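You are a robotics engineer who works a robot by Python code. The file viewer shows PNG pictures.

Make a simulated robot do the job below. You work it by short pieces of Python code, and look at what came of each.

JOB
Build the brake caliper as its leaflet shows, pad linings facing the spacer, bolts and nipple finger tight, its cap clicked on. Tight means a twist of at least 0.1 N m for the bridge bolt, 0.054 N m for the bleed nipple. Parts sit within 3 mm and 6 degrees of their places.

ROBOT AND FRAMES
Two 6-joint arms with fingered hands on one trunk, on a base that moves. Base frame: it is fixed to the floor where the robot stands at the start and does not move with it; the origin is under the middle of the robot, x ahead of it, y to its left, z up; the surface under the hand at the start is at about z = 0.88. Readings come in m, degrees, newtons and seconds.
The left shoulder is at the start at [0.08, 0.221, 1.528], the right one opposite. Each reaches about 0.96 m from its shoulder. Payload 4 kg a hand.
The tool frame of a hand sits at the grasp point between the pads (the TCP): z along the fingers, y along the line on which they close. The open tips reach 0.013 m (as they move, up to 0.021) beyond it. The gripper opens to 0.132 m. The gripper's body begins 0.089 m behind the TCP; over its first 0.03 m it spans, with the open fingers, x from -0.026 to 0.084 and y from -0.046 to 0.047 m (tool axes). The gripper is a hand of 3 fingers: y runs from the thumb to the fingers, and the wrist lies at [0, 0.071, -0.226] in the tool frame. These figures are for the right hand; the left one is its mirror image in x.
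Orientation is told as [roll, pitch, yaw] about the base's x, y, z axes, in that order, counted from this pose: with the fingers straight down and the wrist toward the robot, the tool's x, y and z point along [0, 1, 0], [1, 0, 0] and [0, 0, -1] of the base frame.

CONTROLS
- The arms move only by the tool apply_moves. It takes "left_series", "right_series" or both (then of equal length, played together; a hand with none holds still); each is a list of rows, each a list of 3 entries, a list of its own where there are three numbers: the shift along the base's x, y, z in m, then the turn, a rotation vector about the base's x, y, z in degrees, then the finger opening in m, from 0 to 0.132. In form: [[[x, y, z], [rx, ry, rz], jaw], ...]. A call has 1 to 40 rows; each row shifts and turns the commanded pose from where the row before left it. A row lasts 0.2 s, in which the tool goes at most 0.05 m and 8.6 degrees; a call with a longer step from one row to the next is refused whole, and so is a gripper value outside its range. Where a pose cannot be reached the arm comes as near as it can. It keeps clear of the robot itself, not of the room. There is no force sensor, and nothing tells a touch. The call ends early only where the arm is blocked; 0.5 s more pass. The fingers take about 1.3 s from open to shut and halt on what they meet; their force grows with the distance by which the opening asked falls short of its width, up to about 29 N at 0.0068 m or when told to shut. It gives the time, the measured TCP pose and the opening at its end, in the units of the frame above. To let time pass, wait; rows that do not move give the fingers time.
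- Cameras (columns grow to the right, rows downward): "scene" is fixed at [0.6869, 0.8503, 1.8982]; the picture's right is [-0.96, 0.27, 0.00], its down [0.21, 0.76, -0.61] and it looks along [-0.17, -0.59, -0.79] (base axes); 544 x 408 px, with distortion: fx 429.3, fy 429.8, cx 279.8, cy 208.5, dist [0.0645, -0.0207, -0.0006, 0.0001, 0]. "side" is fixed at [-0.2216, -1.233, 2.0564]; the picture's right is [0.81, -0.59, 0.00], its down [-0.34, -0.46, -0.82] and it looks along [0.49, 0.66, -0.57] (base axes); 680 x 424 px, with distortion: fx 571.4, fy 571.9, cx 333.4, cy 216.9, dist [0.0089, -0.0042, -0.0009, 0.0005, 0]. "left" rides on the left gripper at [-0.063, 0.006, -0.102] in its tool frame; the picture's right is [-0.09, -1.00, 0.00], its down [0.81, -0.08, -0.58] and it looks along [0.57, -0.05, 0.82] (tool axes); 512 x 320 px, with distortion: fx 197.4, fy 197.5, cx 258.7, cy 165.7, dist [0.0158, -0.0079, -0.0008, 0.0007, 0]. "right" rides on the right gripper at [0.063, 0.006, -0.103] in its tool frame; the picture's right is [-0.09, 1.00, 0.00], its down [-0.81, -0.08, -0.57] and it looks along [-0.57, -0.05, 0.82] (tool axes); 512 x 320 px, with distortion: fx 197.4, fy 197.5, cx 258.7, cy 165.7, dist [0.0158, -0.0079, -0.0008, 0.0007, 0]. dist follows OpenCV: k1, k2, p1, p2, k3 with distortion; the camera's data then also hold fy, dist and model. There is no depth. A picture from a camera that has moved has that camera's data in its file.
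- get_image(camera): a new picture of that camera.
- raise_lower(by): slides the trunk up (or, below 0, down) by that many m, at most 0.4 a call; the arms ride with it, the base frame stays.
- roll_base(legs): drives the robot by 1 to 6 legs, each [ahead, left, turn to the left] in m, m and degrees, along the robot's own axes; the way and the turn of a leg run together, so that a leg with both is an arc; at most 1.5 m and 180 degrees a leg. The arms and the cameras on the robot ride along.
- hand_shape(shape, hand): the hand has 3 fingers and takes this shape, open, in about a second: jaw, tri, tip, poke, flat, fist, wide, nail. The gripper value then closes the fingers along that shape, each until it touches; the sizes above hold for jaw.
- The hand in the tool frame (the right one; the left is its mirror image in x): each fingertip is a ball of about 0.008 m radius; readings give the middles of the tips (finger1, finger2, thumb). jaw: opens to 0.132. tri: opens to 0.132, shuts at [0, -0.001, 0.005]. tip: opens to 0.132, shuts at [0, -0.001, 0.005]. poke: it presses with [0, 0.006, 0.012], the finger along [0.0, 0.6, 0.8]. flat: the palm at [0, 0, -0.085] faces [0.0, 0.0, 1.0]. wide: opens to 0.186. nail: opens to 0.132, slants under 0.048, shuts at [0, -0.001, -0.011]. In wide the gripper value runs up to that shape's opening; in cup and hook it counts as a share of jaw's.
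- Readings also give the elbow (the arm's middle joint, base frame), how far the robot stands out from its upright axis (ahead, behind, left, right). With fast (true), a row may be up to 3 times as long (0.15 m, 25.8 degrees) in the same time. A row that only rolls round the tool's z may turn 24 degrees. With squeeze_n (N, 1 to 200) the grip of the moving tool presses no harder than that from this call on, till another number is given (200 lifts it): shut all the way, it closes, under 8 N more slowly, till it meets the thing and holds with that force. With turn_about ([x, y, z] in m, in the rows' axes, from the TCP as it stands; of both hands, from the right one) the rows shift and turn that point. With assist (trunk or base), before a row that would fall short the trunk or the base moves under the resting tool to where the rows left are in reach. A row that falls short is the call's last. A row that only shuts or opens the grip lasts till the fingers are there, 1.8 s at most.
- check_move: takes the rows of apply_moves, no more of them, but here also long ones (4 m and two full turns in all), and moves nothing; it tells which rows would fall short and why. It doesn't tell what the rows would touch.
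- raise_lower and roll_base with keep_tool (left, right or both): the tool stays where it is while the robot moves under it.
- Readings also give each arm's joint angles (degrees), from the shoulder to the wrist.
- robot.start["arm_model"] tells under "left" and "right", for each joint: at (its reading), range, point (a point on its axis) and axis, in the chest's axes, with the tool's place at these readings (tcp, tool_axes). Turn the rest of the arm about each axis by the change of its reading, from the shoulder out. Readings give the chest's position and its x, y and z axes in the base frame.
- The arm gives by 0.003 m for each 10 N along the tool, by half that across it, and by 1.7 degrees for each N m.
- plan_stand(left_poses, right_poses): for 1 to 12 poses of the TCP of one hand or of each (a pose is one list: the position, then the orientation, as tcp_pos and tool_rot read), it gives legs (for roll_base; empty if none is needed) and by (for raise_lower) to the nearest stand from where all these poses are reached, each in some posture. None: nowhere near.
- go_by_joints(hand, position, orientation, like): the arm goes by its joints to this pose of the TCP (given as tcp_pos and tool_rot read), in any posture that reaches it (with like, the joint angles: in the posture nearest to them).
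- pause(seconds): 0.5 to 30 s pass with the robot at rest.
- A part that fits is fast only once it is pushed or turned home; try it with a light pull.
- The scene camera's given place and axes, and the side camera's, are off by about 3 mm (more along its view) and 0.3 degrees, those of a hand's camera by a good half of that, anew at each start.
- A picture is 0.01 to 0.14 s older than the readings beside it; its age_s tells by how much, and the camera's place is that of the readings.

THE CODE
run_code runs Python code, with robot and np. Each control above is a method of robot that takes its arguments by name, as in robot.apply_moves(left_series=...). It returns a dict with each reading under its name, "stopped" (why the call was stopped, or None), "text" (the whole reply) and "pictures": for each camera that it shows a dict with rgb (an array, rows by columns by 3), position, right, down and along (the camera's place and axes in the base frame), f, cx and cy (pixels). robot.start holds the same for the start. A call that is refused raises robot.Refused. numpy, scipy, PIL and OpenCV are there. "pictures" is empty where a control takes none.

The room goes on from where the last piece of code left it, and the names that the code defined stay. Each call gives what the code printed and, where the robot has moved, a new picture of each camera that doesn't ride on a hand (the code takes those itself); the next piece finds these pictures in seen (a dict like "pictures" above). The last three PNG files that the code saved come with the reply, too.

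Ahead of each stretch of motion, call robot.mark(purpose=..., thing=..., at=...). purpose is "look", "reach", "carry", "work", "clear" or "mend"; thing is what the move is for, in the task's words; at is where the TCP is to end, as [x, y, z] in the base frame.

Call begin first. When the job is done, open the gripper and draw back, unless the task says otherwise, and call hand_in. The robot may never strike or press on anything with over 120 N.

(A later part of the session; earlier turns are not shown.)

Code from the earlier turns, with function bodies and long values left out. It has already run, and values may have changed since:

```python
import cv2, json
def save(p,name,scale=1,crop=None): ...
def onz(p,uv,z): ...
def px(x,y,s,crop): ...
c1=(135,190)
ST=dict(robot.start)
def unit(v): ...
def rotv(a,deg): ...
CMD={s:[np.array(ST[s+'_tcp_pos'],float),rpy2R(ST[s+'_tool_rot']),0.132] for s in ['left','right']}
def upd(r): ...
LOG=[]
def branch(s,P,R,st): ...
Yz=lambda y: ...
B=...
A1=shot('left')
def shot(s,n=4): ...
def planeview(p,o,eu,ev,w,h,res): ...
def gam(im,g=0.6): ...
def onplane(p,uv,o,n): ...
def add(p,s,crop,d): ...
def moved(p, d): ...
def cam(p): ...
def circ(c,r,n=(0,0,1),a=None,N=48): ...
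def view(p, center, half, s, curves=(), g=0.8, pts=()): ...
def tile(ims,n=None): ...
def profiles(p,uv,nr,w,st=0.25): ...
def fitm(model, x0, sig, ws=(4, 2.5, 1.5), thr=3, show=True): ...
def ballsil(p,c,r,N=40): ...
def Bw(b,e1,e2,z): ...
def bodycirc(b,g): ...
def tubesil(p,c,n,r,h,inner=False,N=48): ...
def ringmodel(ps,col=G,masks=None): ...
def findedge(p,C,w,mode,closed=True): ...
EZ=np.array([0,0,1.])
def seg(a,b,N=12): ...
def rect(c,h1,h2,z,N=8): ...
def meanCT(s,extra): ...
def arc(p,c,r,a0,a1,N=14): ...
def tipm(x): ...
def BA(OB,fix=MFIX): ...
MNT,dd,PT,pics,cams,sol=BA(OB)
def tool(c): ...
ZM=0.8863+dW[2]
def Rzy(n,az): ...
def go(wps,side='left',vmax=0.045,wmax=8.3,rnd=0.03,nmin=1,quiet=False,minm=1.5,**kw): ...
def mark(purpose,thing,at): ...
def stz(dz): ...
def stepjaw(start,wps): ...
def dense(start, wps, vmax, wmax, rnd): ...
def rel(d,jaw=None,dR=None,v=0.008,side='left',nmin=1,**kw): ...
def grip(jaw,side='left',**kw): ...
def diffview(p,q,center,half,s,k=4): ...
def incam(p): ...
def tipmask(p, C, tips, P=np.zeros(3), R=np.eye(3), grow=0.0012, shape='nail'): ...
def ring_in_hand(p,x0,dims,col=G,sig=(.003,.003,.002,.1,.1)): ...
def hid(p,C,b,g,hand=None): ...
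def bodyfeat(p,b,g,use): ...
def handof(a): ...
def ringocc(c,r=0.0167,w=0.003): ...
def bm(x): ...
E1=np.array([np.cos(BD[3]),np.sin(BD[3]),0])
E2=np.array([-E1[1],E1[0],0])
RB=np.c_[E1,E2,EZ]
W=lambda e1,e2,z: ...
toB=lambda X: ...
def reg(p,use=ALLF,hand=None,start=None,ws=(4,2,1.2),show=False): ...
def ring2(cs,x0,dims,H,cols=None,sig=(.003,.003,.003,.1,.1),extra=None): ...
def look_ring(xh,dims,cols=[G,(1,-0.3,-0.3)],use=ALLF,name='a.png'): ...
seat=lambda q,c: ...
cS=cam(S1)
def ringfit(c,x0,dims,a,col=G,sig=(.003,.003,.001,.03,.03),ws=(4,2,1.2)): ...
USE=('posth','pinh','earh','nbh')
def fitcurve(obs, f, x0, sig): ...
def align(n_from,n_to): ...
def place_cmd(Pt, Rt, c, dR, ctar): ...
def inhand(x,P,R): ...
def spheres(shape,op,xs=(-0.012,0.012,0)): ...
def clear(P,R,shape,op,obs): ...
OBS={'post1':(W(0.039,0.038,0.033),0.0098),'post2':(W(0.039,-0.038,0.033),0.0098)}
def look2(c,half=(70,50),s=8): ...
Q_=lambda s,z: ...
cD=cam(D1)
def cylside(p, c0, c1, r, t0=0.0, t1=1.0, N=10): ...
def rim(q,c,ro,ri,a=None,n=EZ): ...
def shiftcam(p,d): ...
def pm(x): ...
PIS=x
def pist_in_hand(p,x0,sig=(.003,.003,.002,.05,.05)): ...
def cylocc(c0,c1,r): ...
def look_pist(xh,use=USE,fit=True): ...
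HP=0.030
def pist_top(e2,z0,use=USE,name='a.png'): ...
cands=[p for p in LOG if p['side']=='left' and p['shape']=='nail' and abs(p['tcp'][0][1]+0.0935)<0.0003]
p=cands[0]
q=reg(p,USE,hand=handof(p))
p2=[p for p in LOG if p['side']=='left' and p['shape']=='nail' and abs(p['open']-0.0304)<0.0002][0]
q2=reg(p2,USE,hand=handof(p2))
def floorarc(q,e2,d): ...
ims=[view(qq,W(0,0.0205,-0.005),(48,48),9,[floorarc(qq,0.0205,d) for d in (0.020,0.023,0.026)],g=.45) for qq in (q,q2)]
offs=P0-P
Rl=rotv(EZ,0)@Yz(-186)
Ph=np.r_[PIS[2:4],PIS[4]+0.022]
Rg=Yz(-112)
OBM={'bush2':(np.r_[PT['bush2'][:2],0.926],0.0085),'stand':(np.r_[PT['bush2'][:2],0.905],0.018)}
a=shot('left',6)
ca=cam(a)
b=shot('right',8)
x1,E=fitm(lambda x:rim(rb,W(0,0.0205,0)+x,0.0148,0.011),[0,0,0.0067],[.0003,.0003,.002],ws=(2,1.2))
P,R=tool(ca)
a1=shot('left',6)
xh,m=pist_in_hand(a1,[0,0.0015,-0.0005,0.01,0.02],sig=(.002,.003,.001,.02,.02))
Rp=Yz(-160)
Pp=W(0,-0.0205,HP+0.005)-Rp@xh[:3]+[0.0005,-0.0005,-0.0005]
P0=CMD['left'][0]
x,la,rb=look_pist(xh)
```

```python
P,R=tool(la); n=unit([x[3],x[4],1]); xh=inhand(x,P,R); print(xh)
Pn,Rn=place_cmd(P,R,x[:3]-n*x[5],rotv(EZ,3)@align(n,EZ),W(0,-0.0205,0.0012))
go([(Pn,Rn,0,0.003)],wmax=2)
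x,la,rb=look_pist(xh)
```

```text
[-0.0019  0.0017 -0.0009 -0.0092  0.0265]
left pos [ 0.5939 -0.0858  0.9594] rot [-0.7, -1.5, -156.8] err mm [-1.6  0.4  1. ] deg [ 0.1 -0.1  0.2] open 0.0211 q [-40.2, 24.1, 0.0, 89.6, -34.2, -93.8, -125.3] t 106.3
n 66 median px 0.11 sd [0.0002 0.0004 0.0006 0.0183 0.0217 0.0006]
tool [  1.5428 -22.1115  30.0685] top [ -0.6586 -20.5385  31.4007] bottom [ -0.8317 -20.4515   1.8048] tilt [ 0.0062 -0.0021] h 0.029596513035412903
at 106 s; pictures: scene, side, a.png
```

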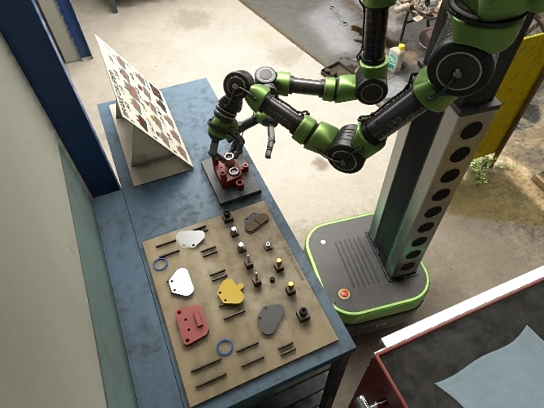

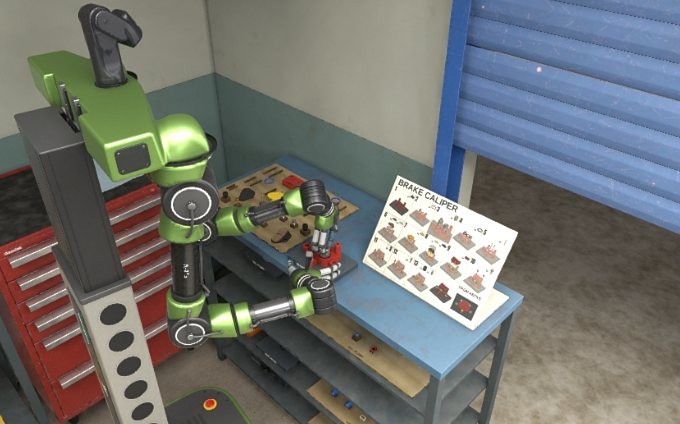

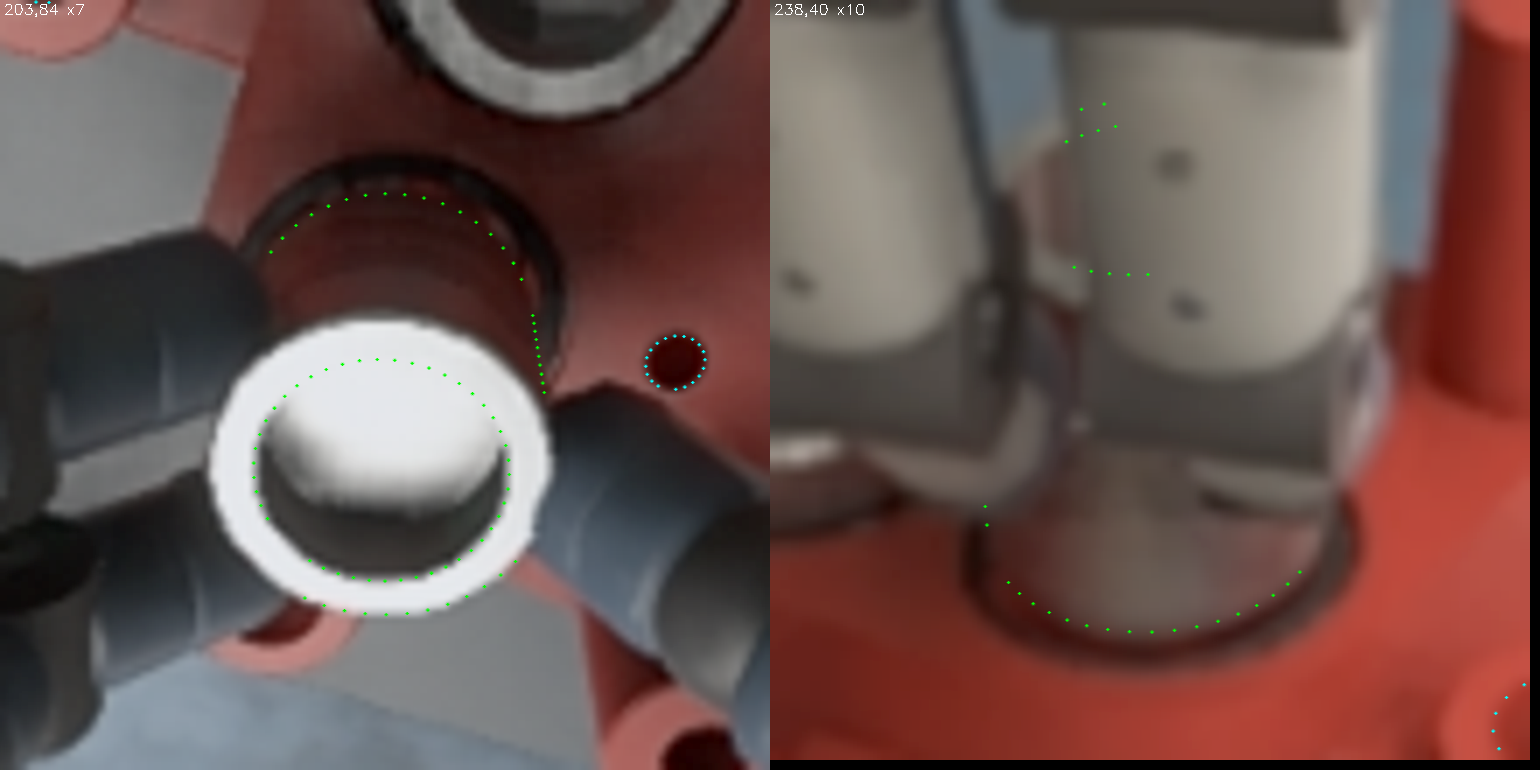

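```python
P0,R0_,j=CMD['left']; d=RB@np.array([0.0008,0,0])
go([(P0+d-EZ*0.0008,R0_,0,0.002),(P0+d-EZ*0.0128,R0_,0,0.003)],rnd=0)
x,la,rb=look_pist(xh)
if toB(x[:3])[2]<0.0205:
    mark('clear','piston',CMD['left'][0]); grip(0.033)
    x,la,rb=pist_top(-0.0205,0.01)
```

```text
left pos [ 0.5958 -0.0854  0.9474] rot [-0.8, -1.6, -156.8] err mm [-0.5  0.7  1.8] deg [ 0.2 -0.   0.2] open 0.0211 q [-40.2, 23.7, 0.0, 88.1, -34.1, -92.3, -124.1] t 108.0
n 49 median px 0.09 sd [0.0002 0.0004 0.0005 0.0352 0.0338 0.002 ]
tool [  2.4976 -22.1858  16.3129] top [  0.387  -20.8363  17.239 ] bottom [ -0.0105 -20.9365 -12.7624] tilt [0.0126 0.0052] h 0.03000420903559381
opening 0.0326 [[-0.012, 0.0256, 0.0063], [0.0123, 0.0239, 0.0051], [0.0009, -0.0256, 0.0043]] [0.5958, -0.0856, 0.9469] t 109.2
n 64 median px 0.11 sd [0.0003 0.0006 0.001 ]
tool [  2.4288 -22.3156  16.0914] piston top [ 0.7597 -0.5887  5.4008]
at 109 s; pictures: scene, side, a.png
```

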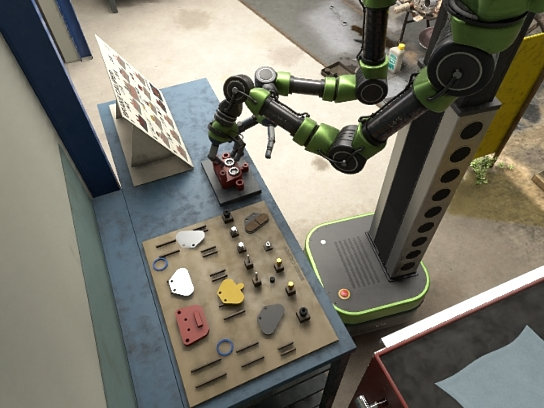

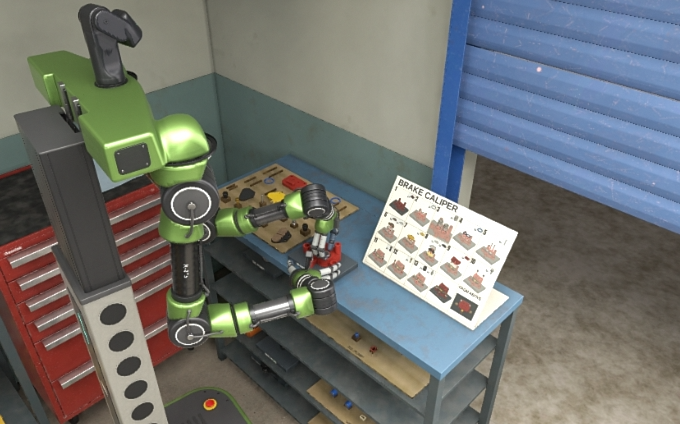

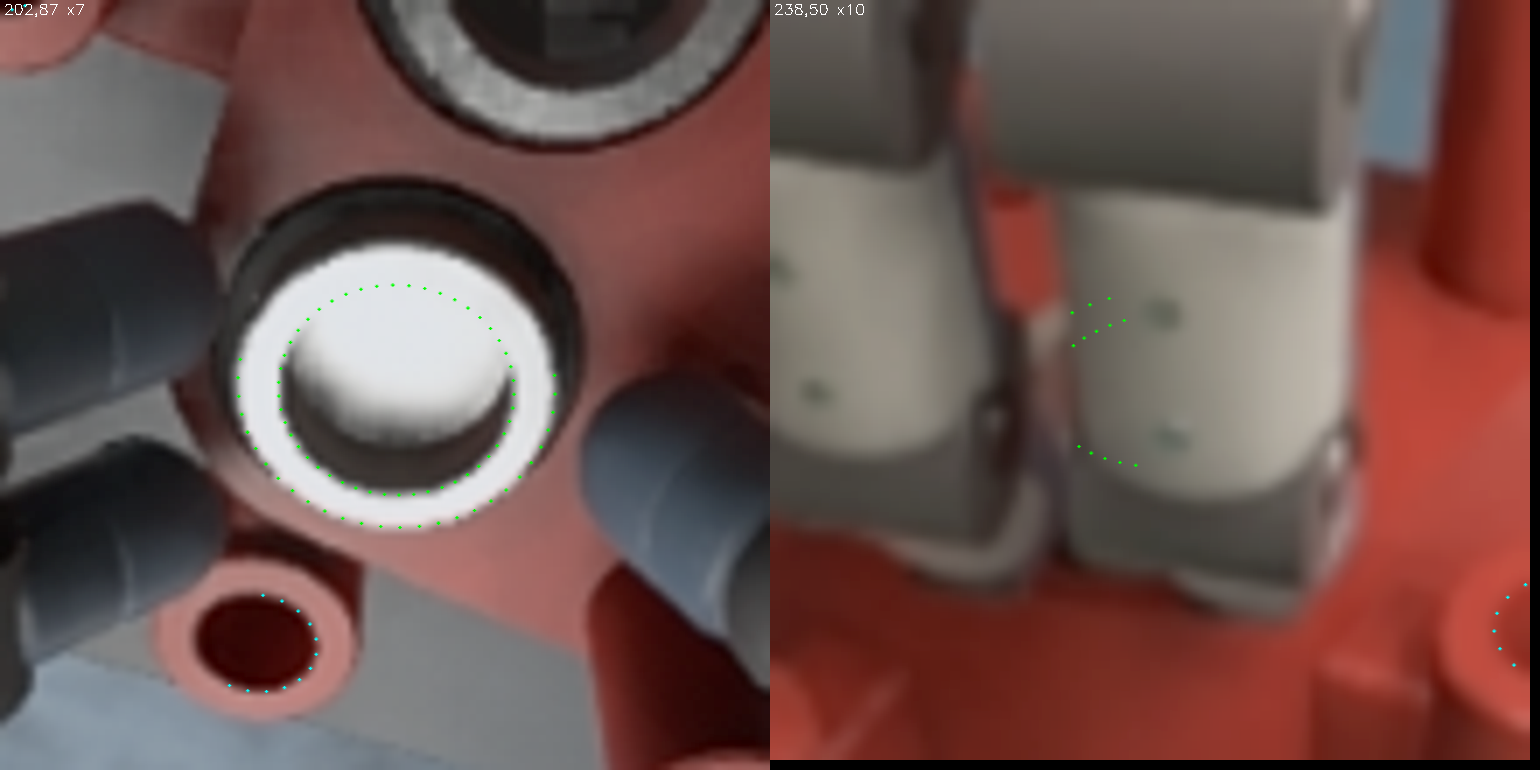

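```python
BOOT2=np.array([0.716,0.464,ZM+0.0018])
mark('reach','dust boot',BOOT2)
P0=CMD['left'][0]
go([(P0+[0,0,0.04],Yz(-157),0.033,0.02),(np.array([0.605,-0.03,1.01]),Yz(-152),0.033)],rnd=0.02,quiet=True)
upd(robot.hand_shape(shape='nail',hand='left')); CMD['left'][2]=0.132
Rg=Yz(-86)
go([(np.array([0.68,0.3,0.99]),Yz(-115),0.04),(BOOT2+[0,-0.02,0.06],Rg,0.04),(BOOT2+[0,0.001,0.018],Rg,0.04,0.015)],rnd=0.025)
a=shot('left',6); ca=cam(a); b=shot('right',8); rb=reg(b,USE); RBF=rb
for e2 in (0.0205,-0.0205):
    x1,E=fitm(lambda x:rim(rb,W(0,e2,0)+x,0.0148,0.011),[0,0,0.0067],[.0003,.0003,.002],ws=(2,1.2),show=False); print('piston top',x1*1e3)
BLUE=np.array([0.7,0,-0.7])
def bm_(x):
    P,R=tool(ca); o=[]
    for inner in (False,True):
        C=tubesil(ca,np.r_[x[:2],ZM+x[4]/2],EZ,x[3 if inner else 2],x[4],inner); o.append((ca,C,-BLUE if inner else BLUE,True,tipmask(ca,C,a['tips'],P,R)))
    return o
x,E=fitm(bm_,np.r_[BOOT2[:2],0.0196,0.0153,0.0035],[.004,.004,.001,.001,.002],ws=(7,4,2,1.2)); print(x); P,R=tool(ca); print(R.T@(np.r_[x[:2],ZM]-P),P)
save(view(ca,(258,150),(130,80),6,[k[1][k[4]] for k in bm_(x)],g=.7),'a.png')
```

```text
left pos [0.7148 0.466  0.9079] rot [-0.1, 0.2, -85.7] err mm [-1.2  1.   0.7] deg [0.2 0.1 0.3] open 0.0398 q [16.6, 37.7, 0.0, 58.1, -39.2, -86.6, -103.0] t 116.2
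piston top [0.0797 0.1185 6.9617]
piston top [0.6129 0.1124 6.7061]
n 90 median px 0.15 sd [0.0003 0.0001 0.0003 0.0001 0.0009]
[0.7166 0.4636 0.0194 0.0153 0.0037]
[0.0019 0.0012 0.0203] [0.7147 0.4647 0.9076]
at 116 s; pictures: scene, side, a.png
```

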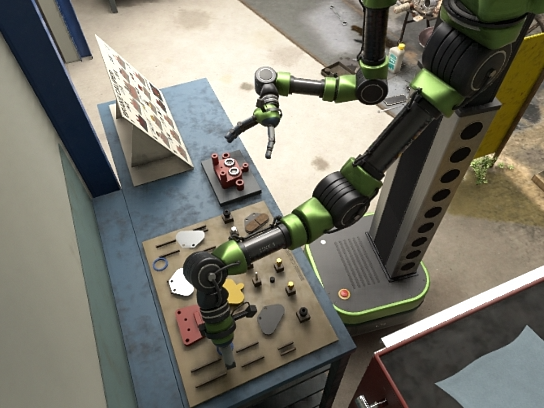

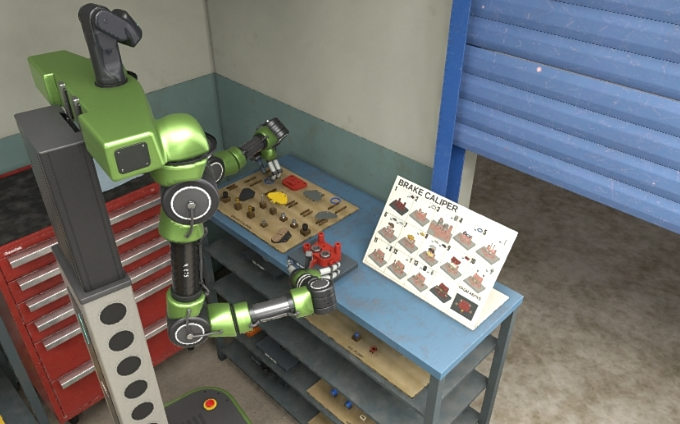

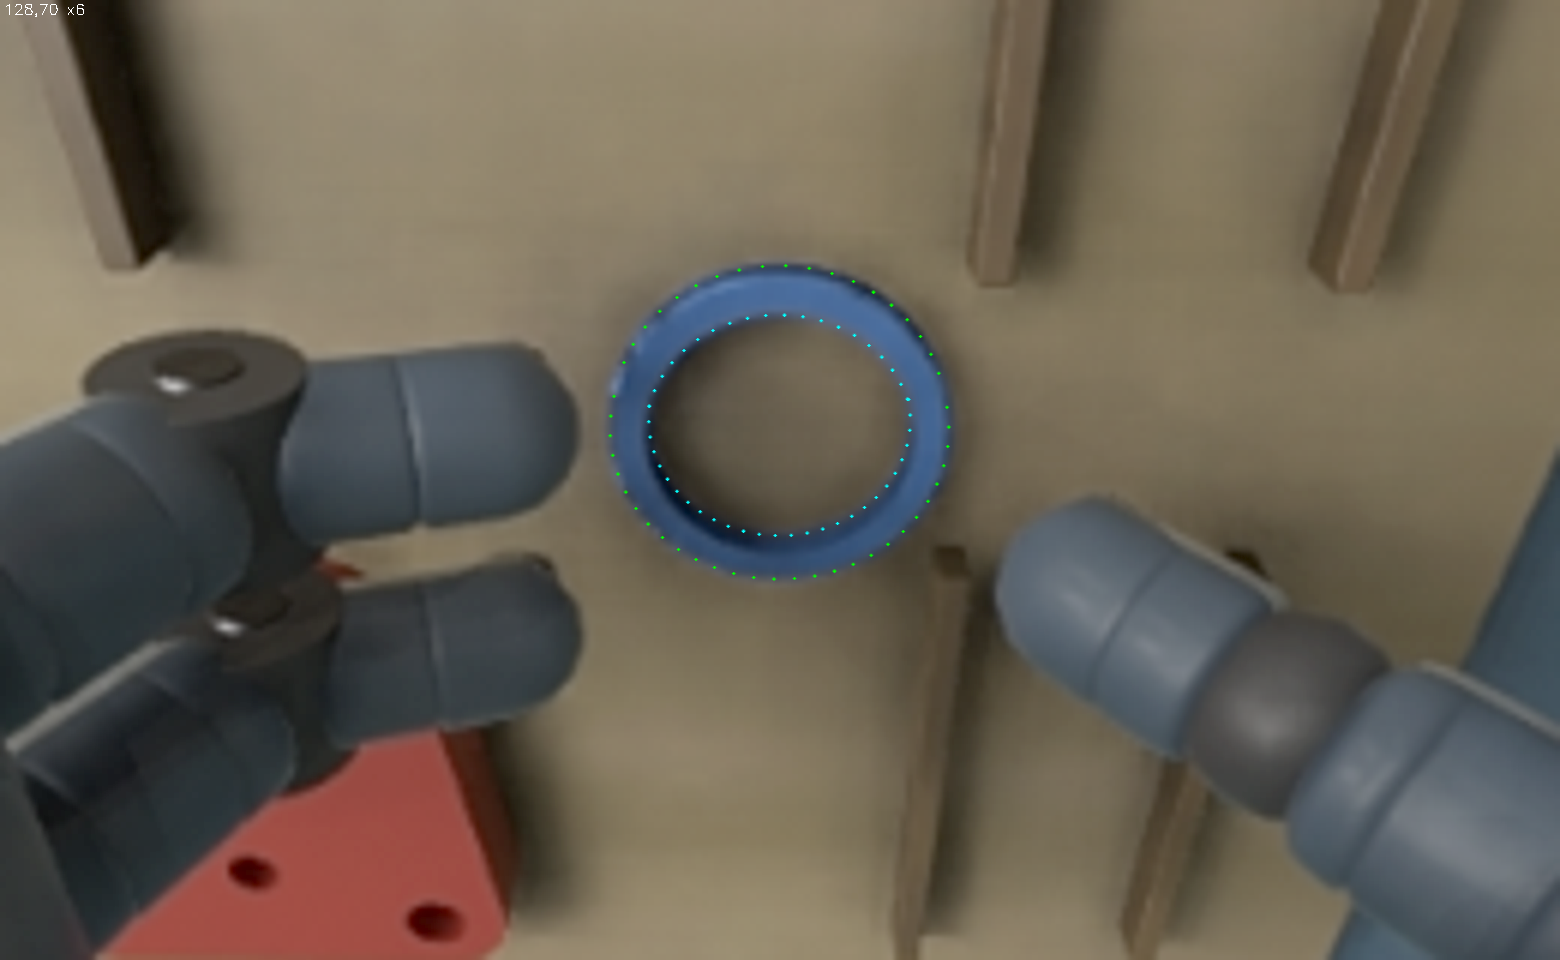

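```python
BTD=(0.0194,0.0153,0.0037)
rel(R@np.array([0.0019,0.0003,0.0228]),v=0.007)
a0=shot('left'); xh,m=ring_in_hand(a0,[0,0.001,-0.003,0,0],BTD,col=BLUE,sig=(.003,.003,.002,.01,.01)); print(xh,a0['tips'])
grip(0.0,squeeze_n=5)
mark('carry','dust boot',W(0,0.0205,0.0))
rel([0,0,0.02],v=0.008)
a2=shot('left'); xh,m=ring_in_hand(a2,xh,BTD,col=BLUE); print(xh,a2['tips'])
save(tile([view(incam(c_),(262,160),(70,55),6,g=.7,curves=cv_) for c_,cv_ in ((a0,[]),(a2,[k[1][k[4]] for k in m(xh)]))]),'a.png')
```

```text
left pos [0.7168 0.4652 0.8861] rot [-0.1, 0.3, -85.7] err mm [-1.1  0.3  1.7] deg [0.3 0.1 0.3] open 0.0398 q [16.5, 38.5, 0.0, 52.9, -39.5, -83.3, -100.2] t 117.6
n 93 median px 0.12 sd [0.0004 0.0001 0.0006 0.0154 0.0156]
[-0.001   0.001  -0.0035  0.0136 -0.0076] [[-0.0123, 0.0281, -0.0107], [0.0119, 0.0281, -0.0105], [-0.0003, -0.0285, -0.0119]]
opening 0.0295 [[-0.0119, 0.0221, -0.0111], [0.0127, 0.0216, -0.0111], [0.0008, -0.024, -0.0128]] [0.717, 0.4648, 0.8858] t 118.8
left pos [0.7167 0.4654 0.9053] rot [-0.1, 0.2, -85.7] err mm [-1.2  0.5  0.9] deg [0.2 0.1 0.3] open 0.0275 q [16.6, 38.2, 0.0, 56.8, -39.2, -85.9, -102.5] t 120.0
n 81 median px 0.15 sd [0.0005 0.0001 0.0008 0.0164 0.0182]
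[-0.0008 -0.0016 -0.0029  0.0303 -0.0693] [[-0.0119, 0.0221, -0.0111], [0.0113, 0.0208, -0.011], [-0.0004, -0.0238, -0.0128]]
at 120 s; pictures: scene, side, a.png
```

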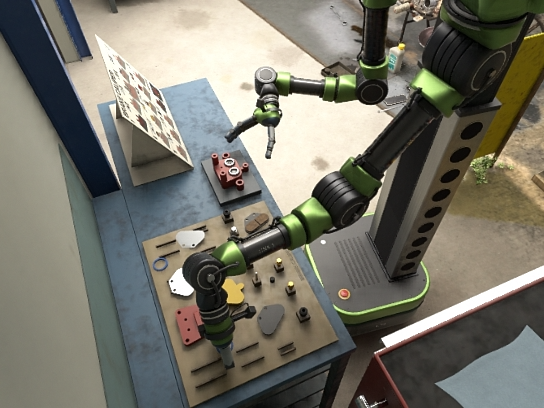

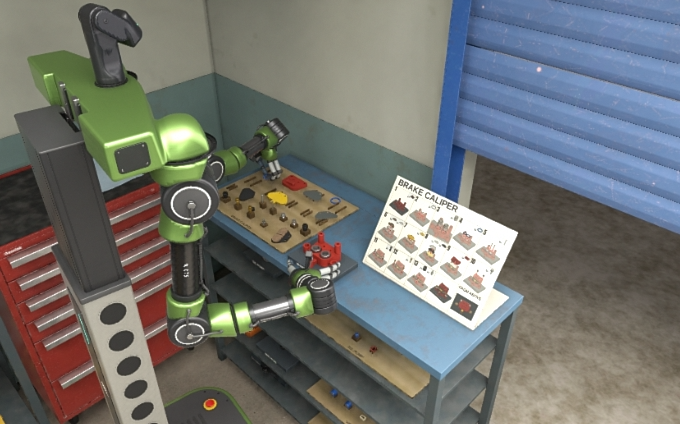

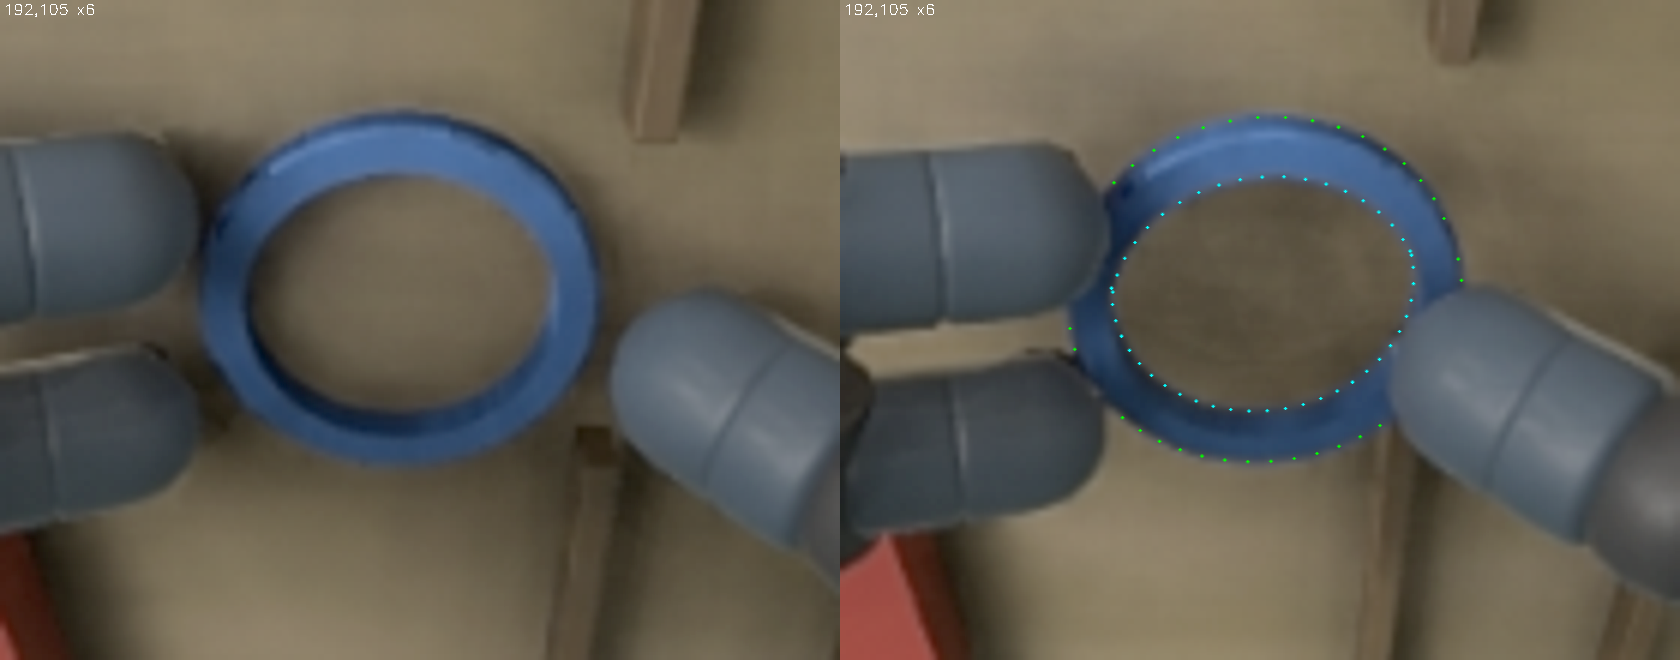

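```python
def level(Rb,xh,k=1.0):
    n=Rb@np.array([xh[3]*k,xh[4]*k,-1]); return align(n,EZ)@Rb
OBS.pop('pist1',None)
Rp=level(Yz(-187),xh,0.8); Pp=W(0,0.0205,0.007+0.0018+0.005)-Rp@xh[:3]+[0.0005,0.0,-0.0007]
print(clear(Pp-EZ*0.012,Rp,'nail',0.028,OBS),clear(Pp-EZ*0.012,Rp,'nail',0.037,OBS))
P0=CMD['left'][0]
go([(P0+[-0.003,-0.02,0.05],Yz(-92),0,0.025),(np.array([0.665,0.2,0.99]),Yz(-145),0),(Pp+[0,0.012,0.046],Rp,0),(Pp,Rp,0,0.015)],rnd=0.03)
x,xh,la,rb=look_ring(xh,BTD,cols=[BLUE,BLUE],use=USE); print(xh)
```

```text
{'post1': 7.1, 'post2': 26.0} {'post1': 7.7, 'post2': 26.9}
left pos [ 0.5823 -0.0447  0.9403] rot [1.6, 3.1, 173.1] err mm [-1.6 -0.7  0.6] deg [-0.2  0.1  0. ] open 0.0274 q [-34.7, 11.4, 0.0, 103.7, -18.1, -75.6, -153.5] t 125.1
predicted [-2.3116 20.2193 13.5826] [0.0143 0.0017] tool [-3.9249 19.7404 10.6086]
n 99 median px 0.25 sd [0.0001 0.0002 0.0002 0.0182 0.0109]
both [-2.367  20.6391 14.0415] [0.0084 0.0503] in tool [-0.0012 -0.0015 -0.0034]
[-0.0012 -0.0015 -0.0034 -0.0173 -0.0573]
at 125 s; pictures: scene, side, a.png
```

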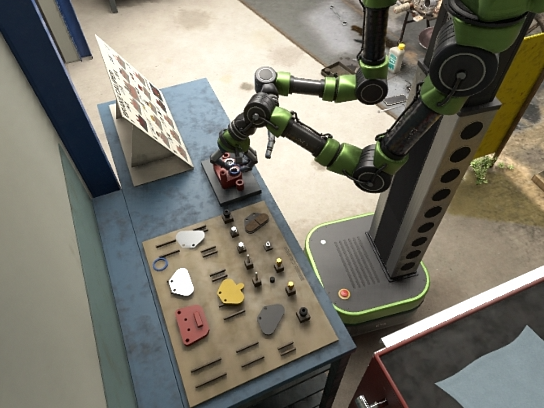

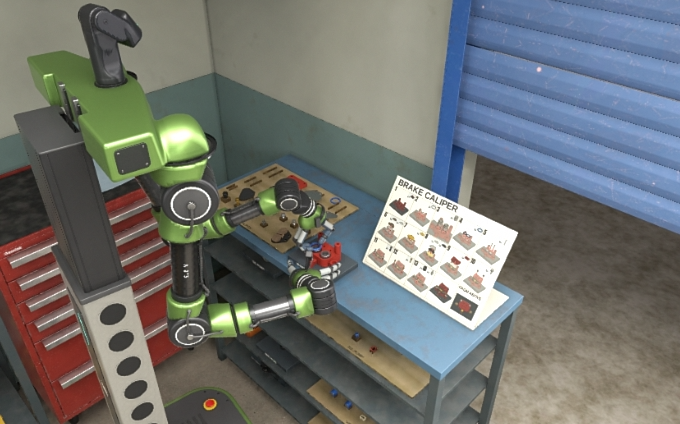

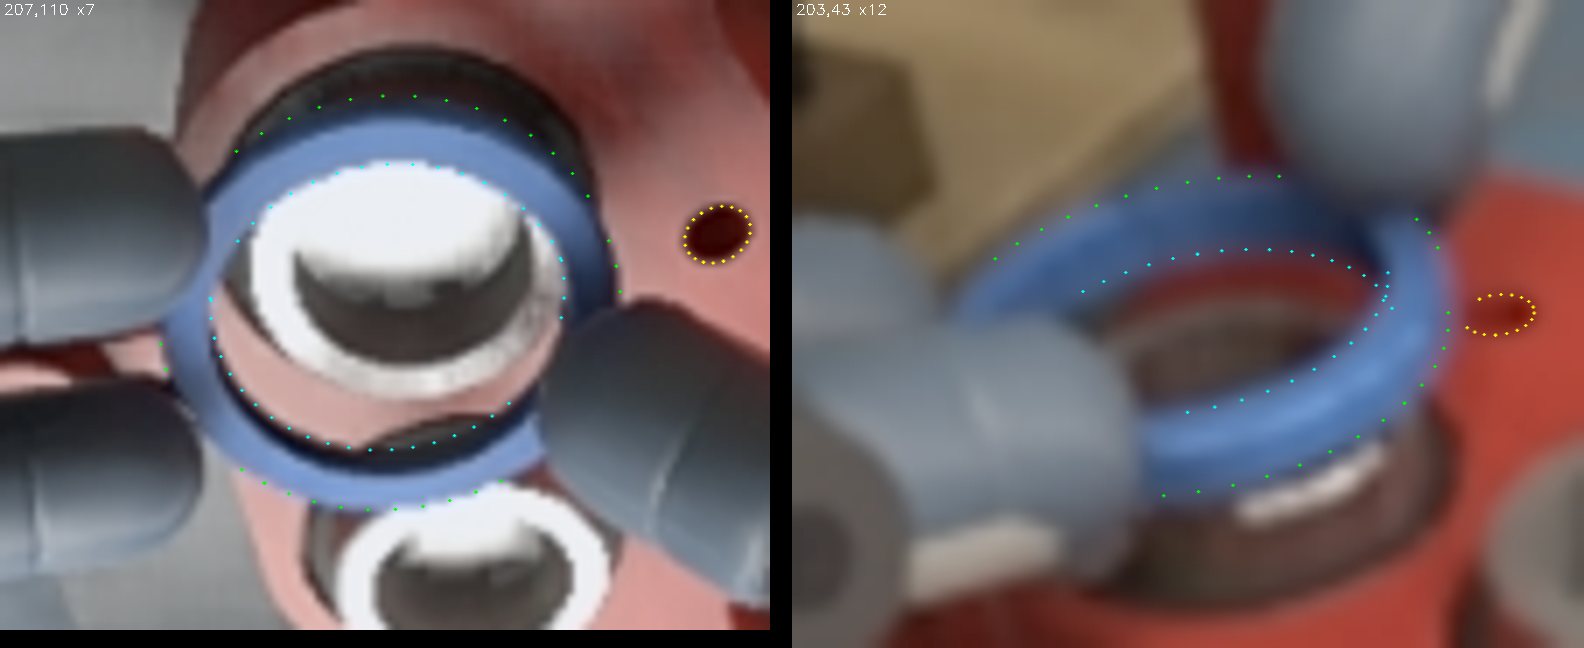

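```python
P,R=tool(la)
Pn,Rn=place_cmd(P,R,x[:3],align([x[3]*.7,x[4]*.7,1],EZ),W(0.0001,0.0206,0.0098))
go([(Pn,Rn,0,0.003)],wmax=2)
x,xh,la,rb=look_ring(xh,BTD,cols=[BLUE,BLUE],use=USE); print(xh)
```

```text
left pos [ 0.5856 -0.0435  0.9377] rot [-0.5, 3.2, 173.0] err mm [-0.8  0.1  2.3] deg [-0.1  0.1  0.1] open 0.0274 q [-35.3, 11.9, 0.0, 102.4, -19.9, -75.6, -153.7] t 126.0
predicted [ 0.7259 21.7145 10.6325] [0.0025 0.0155] tool [-0.794  20.9309  7.1546]
n 99 median px 0.20 sd [0.0002 0.0001 0.0002 0.0168 0.0118]
both [ 0.7519 21.5665 10.5135] [-0.0178  0.0291] in tool [-0.001  -0.0015 -0.0033]
[-0.001  -0.0015 -0.0033 -0.0283 -0.0355]
at 126 s; pictures: scene, side, a.png
```

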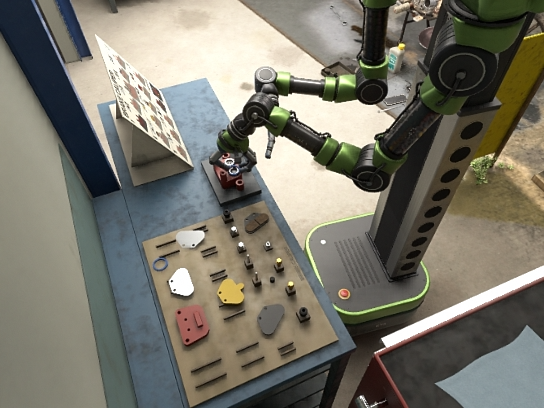

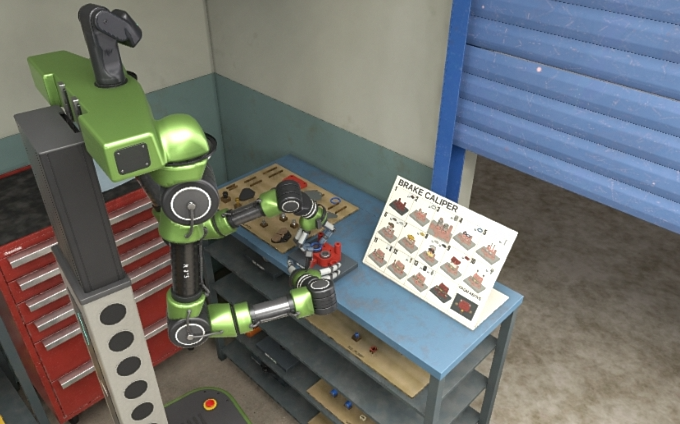

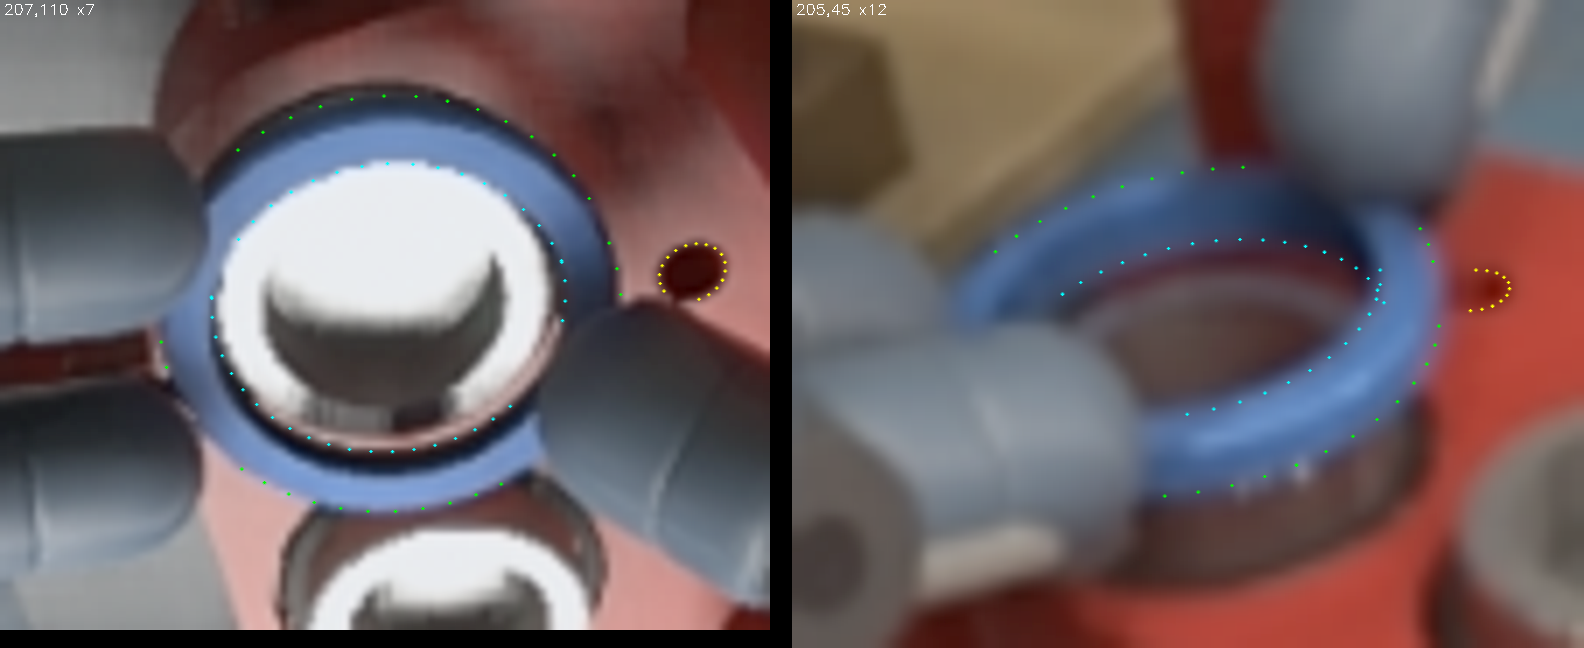

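```python
P0,R0_,j=CMD['left']; d=RB@np.array([-0.00065,-0.00095,0])
go([(P0+d-EZ*0.0006,R0_,0,0.002),(P0+d-EZ*0.0075,R0_,0,0.002)],rnd=0)
x,xh2,la,rb=look_ring(xh,BTD,cols=[BLUE,BLUE],use=USE); print(xh2)
```

```text
left pos [ 0.5844 -0.0433  0.9293] rot [-0.4, 3.2, 173.0] err mm [-1.4  1.3  1.4] deg [-0.2  0.1  0.1] open 0.0274 q [-35.4, 11.5, 0.0, 101.5, -20.1, -74.4, -153.1] t 127.3
predicted [-0.011  20.8658  2.2915] [-0.0188  0.0305] tool [-1.5542 20.2253 -1.0678]
n 85 median px 0.15 sd [0.0002 0.0001 0.0002 0.0201 0.0107]
both [ 0.0857 21.0238  2.9137] [-0.0262 -0.0083] in tool [-0.0012 -0.0016 -0.0039]
[-0.0012 -0.0016 -0.0039  0.0111 -0.033 ]
at 127 s; pictures: scene, side, a.png
```

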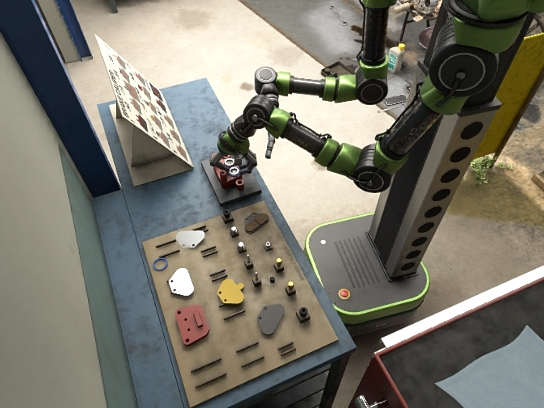

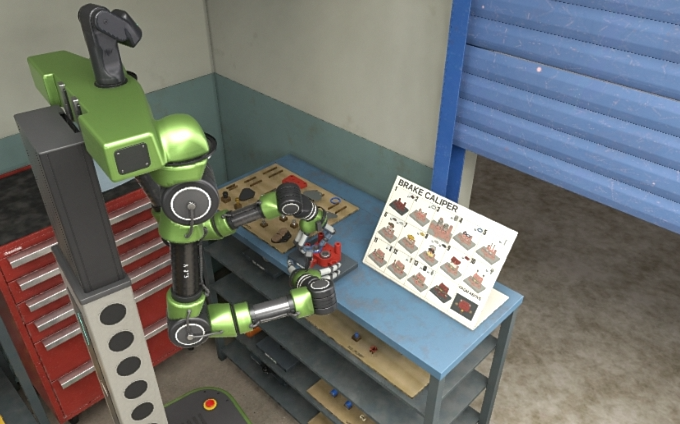

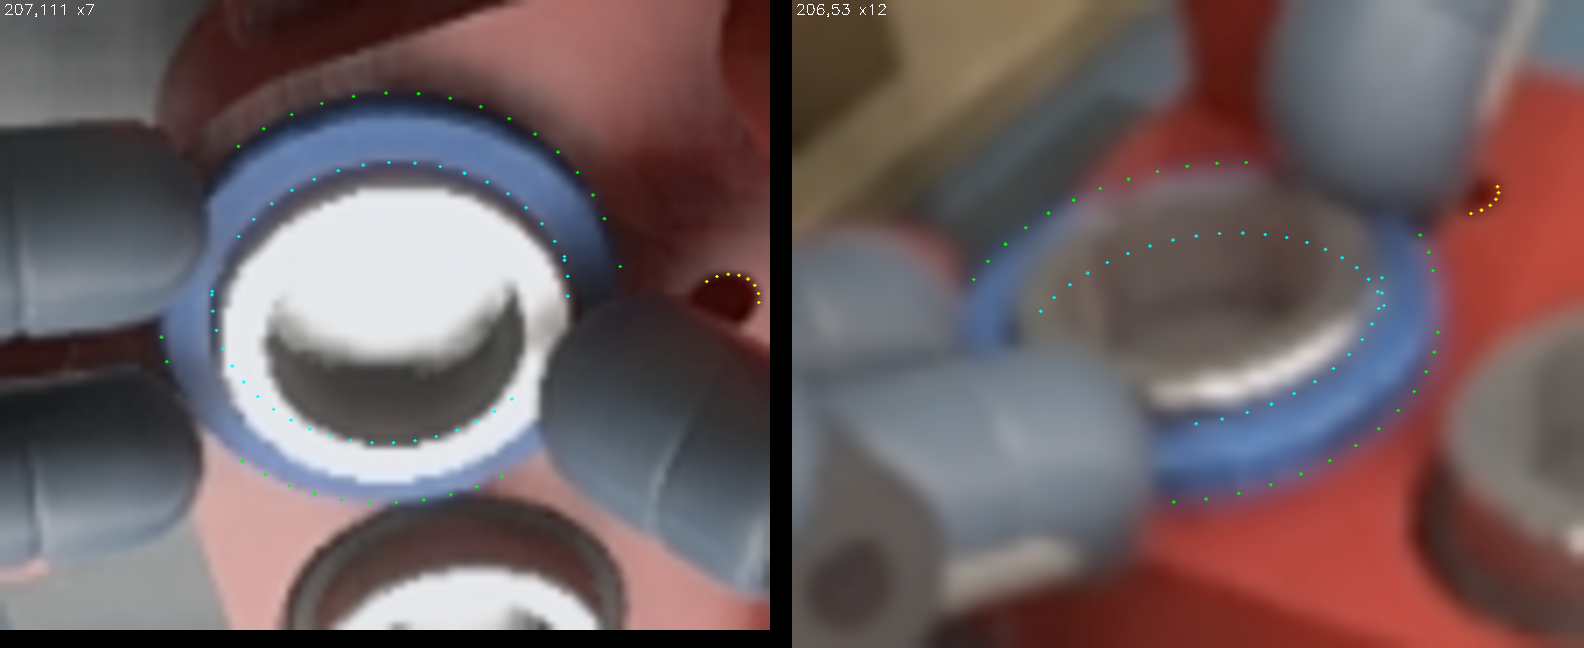

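```python
mark('clear','dust boot',CMD['left'][0])
grip(0.037)
c_=onz(cS,px(127,372,5,c1),ZM+0.002)[0]
def bm2(cs):
    def m(x):
        o=[]
        for q in cs:
            for inner in (False,True): o.append((q,tubesil(q,x[:3],(x[3],x[4],1),BTD[1 if inner else 0],BTD[2],inner),-BLUE if inner else BLUE,True,None))
        return o
    return m
xb,E=fitm(bm2([cS,cam(A1),cam(B),cD]),np.r_[c_,0,0],[.003,.003,.003,.2,.2],ws=(2,1.5,1.2)); print(xb)
mark('reach','dust boot',xb[:3])
P0,R0_,j=CMD['left']; Rg=Yz(-152); Ph=np.r_[xb[:2],0.925]
go([(P0+[0,0,0.05],Yz(-183),0.037,0.02),(np.array([0.72,0.08,0.985]),Yz(-165),0.041),(Ph+[-0.015,-0.012,0.03],Rg,0.041),(Ph,Rg,0.041,0.02)],rnd=0.03)
a=shot('left',6); ca=cam(a); b=shot('right',8); rb=reg(b,USE); RBF=rb
x,m=ringfit(ca,xb,BTD,a,col=BLUE,sig=(.003,.003,.002,.2,.2),ws=(6,3,1.5,1.2))
save(view(ca,(258,130),(170,100),4,[k[1][k[4]] for k in m(x)],g=.7),'a.png')
c=W(0,0.0205,0.0019); save(view(rb,W(0,0,0.003),(55,30),12,[tubesil(rb,c,EZ,BTD[0],BTD[2])]),'b.png')
```

```text
opening 0.036 [[-0.0121, 0.0265, -0.0094], [0.0123, 0.0265, -0.01], [0.0002, -0.027, -0.0114]] [0.5847, -0.0435, 0.9288] t 128.6
n 312 median px 0.38 sd [0.0005 0.0004 0.0005 0.0288 0.0329]
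[ 0.841   0.196   0.8894  0.0678 -0.0097]
left pos [0.84   0.1969 0.9262] rot [0.4, -0.1, -151.9] err mm [-1.   0.9  1.2] deg [-0.4 -0.1  0.1] open 0.0402 q [-4.9, 45.2, 0.0, 47.6, -23.6, -59.6, -140.8] t 131.9
n 83 median px 0.19 sd [0.0003 0.0005 0.0012 0.0344 0.033 ]
ring [ 0.8422  0.1947  0.8906 -0.0303  0.1004] tool [0.8401 0.1973 0.9266] ring in tool [ 0.0029 -0.0007  0.036 ] [-0.0931 -0.0196 -0.9955]
at 132 s; pictures: scene, side, a.png, b.png
```

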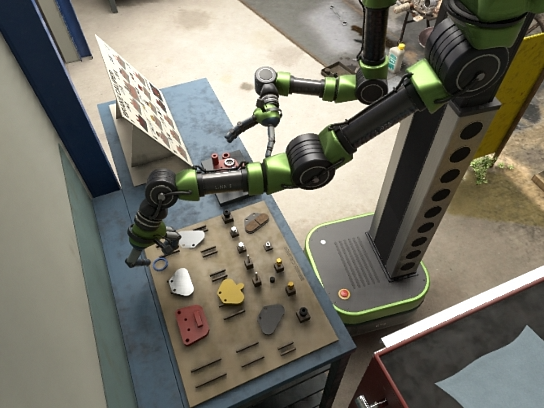

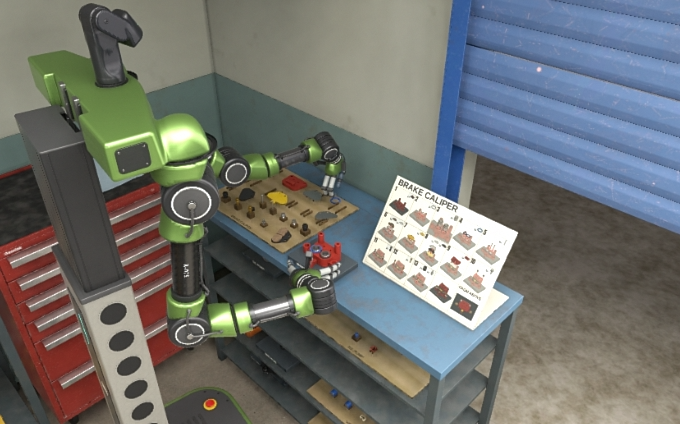

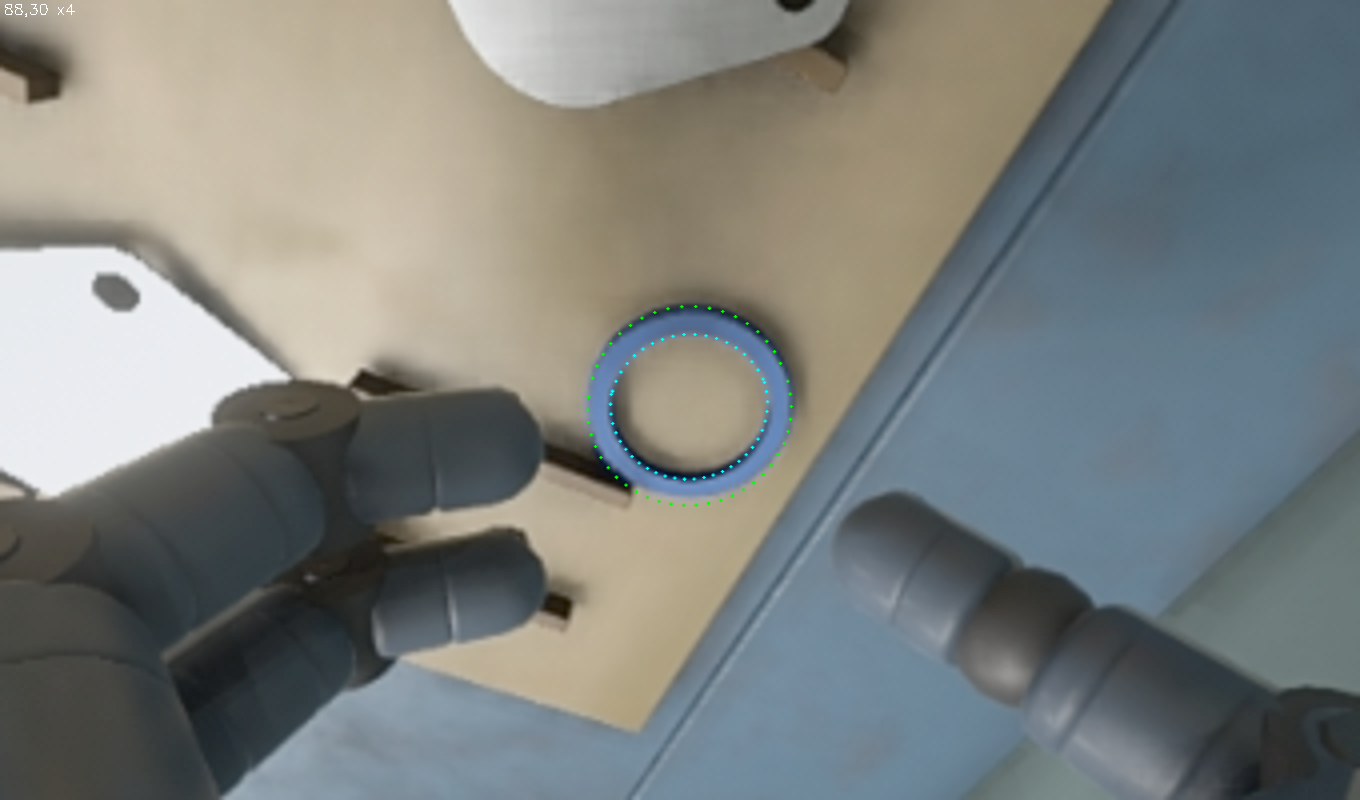

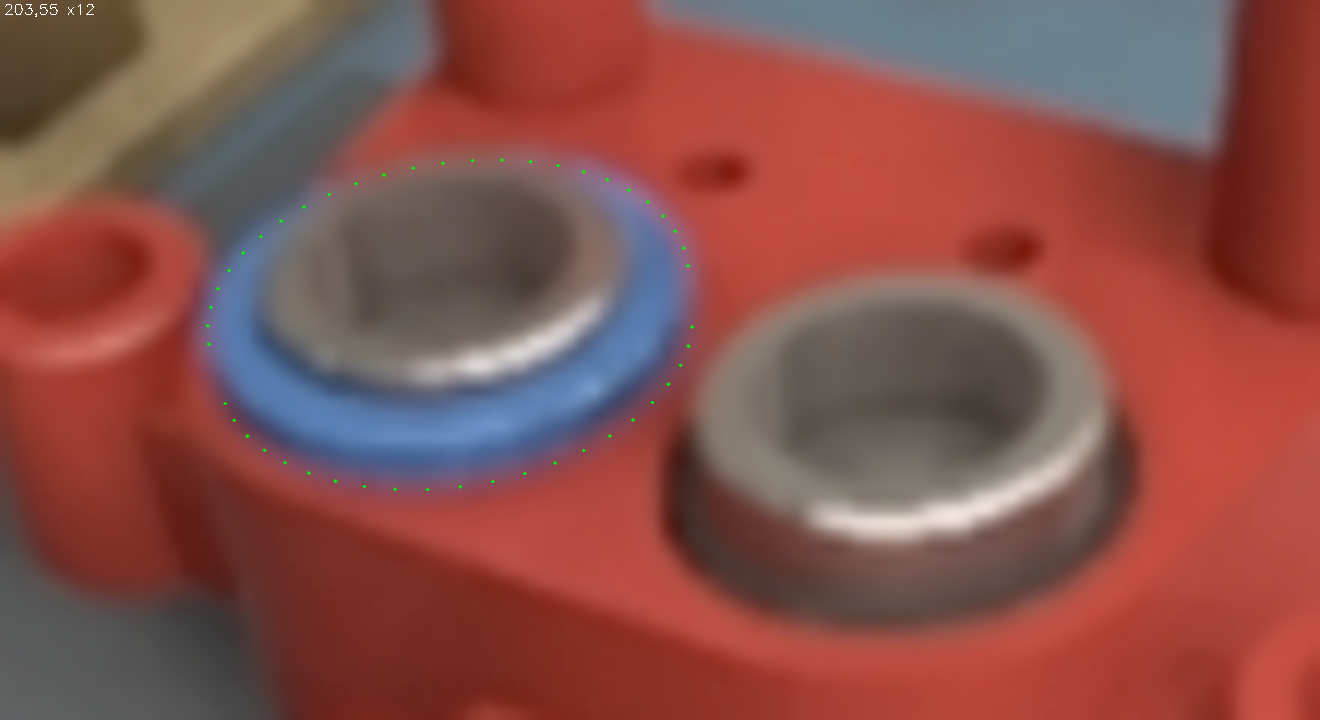

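```python
x,m=ringfit(ca,np.r_[x[:2],ZM+0.0018,0,0],BTD,a,col=np.array([0.75,0.25,-0.6]),sig=(.003,.003,.001,.003,.003),ws=(3,1.5,1.2))
def bview(p,c,z,w=0.12,h=0.12,res=0.00015,g=.7,step=0.01):
    im=gam(planeview(p,np.r_[c[:2],z],-E2,E1,w,h,res),g); ny,nx=im.shape[:2]
    for i in range(-9,10):
        for k in range(-9,10):
            cv2.drawMarker(im,(int(round(nx/2+i*step/res)),int(round(ny/2+k*step/res))),(255,0,0) if i==0 or k==0 else (0,255,255),cv2.MARKER_CROSS,7,1)
    return im
save(tile([bview(ca,x,ZM),bview(ca,x,ZM+0.008)]),'a.png')
for y in (-165,-168,-171,-174): print(y,branch('left',np.r_[x[:2],ZM],Yz(y),ST))
```

```text
n 87 median px 0.11 sd [0.0002 0.0003 0.0007 0.0061 0.0064]
ring [ 0.8418  0.1955  0.8909  0.0005 -0.0007] tool [0.8401 0.1973 0.9266] ring in tool [ 0.002  -0.0007  0.0357] [ 0.0101  0.0007 -0.9999]
-165 (np.float64(17.687631389423586), array([  -3.6606,   46.6734,    0.    ,   37.9073,  -16.1361,  -47.2692, -154.3124]))
-168 (np.float64(13.207503884756079), array([  -3.3416,   46.3085,    0.    ,   38.5938,  -13.3839,  -46.7319, -158.7925]))
-171 (np.float64(8.67038597481195), array([  -3.0169,   46.0195,    0.    ,   39.1358,  -10.5484,  -46.2866, -163.3296]))
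-174 (np.float64(4.084754769468361), array([  -2.6879,   45.8033,    0.    ,   39.54  ,   -7.6441,  -45.9417, -167.9152]))
at 132 s; pictures: a.png
```

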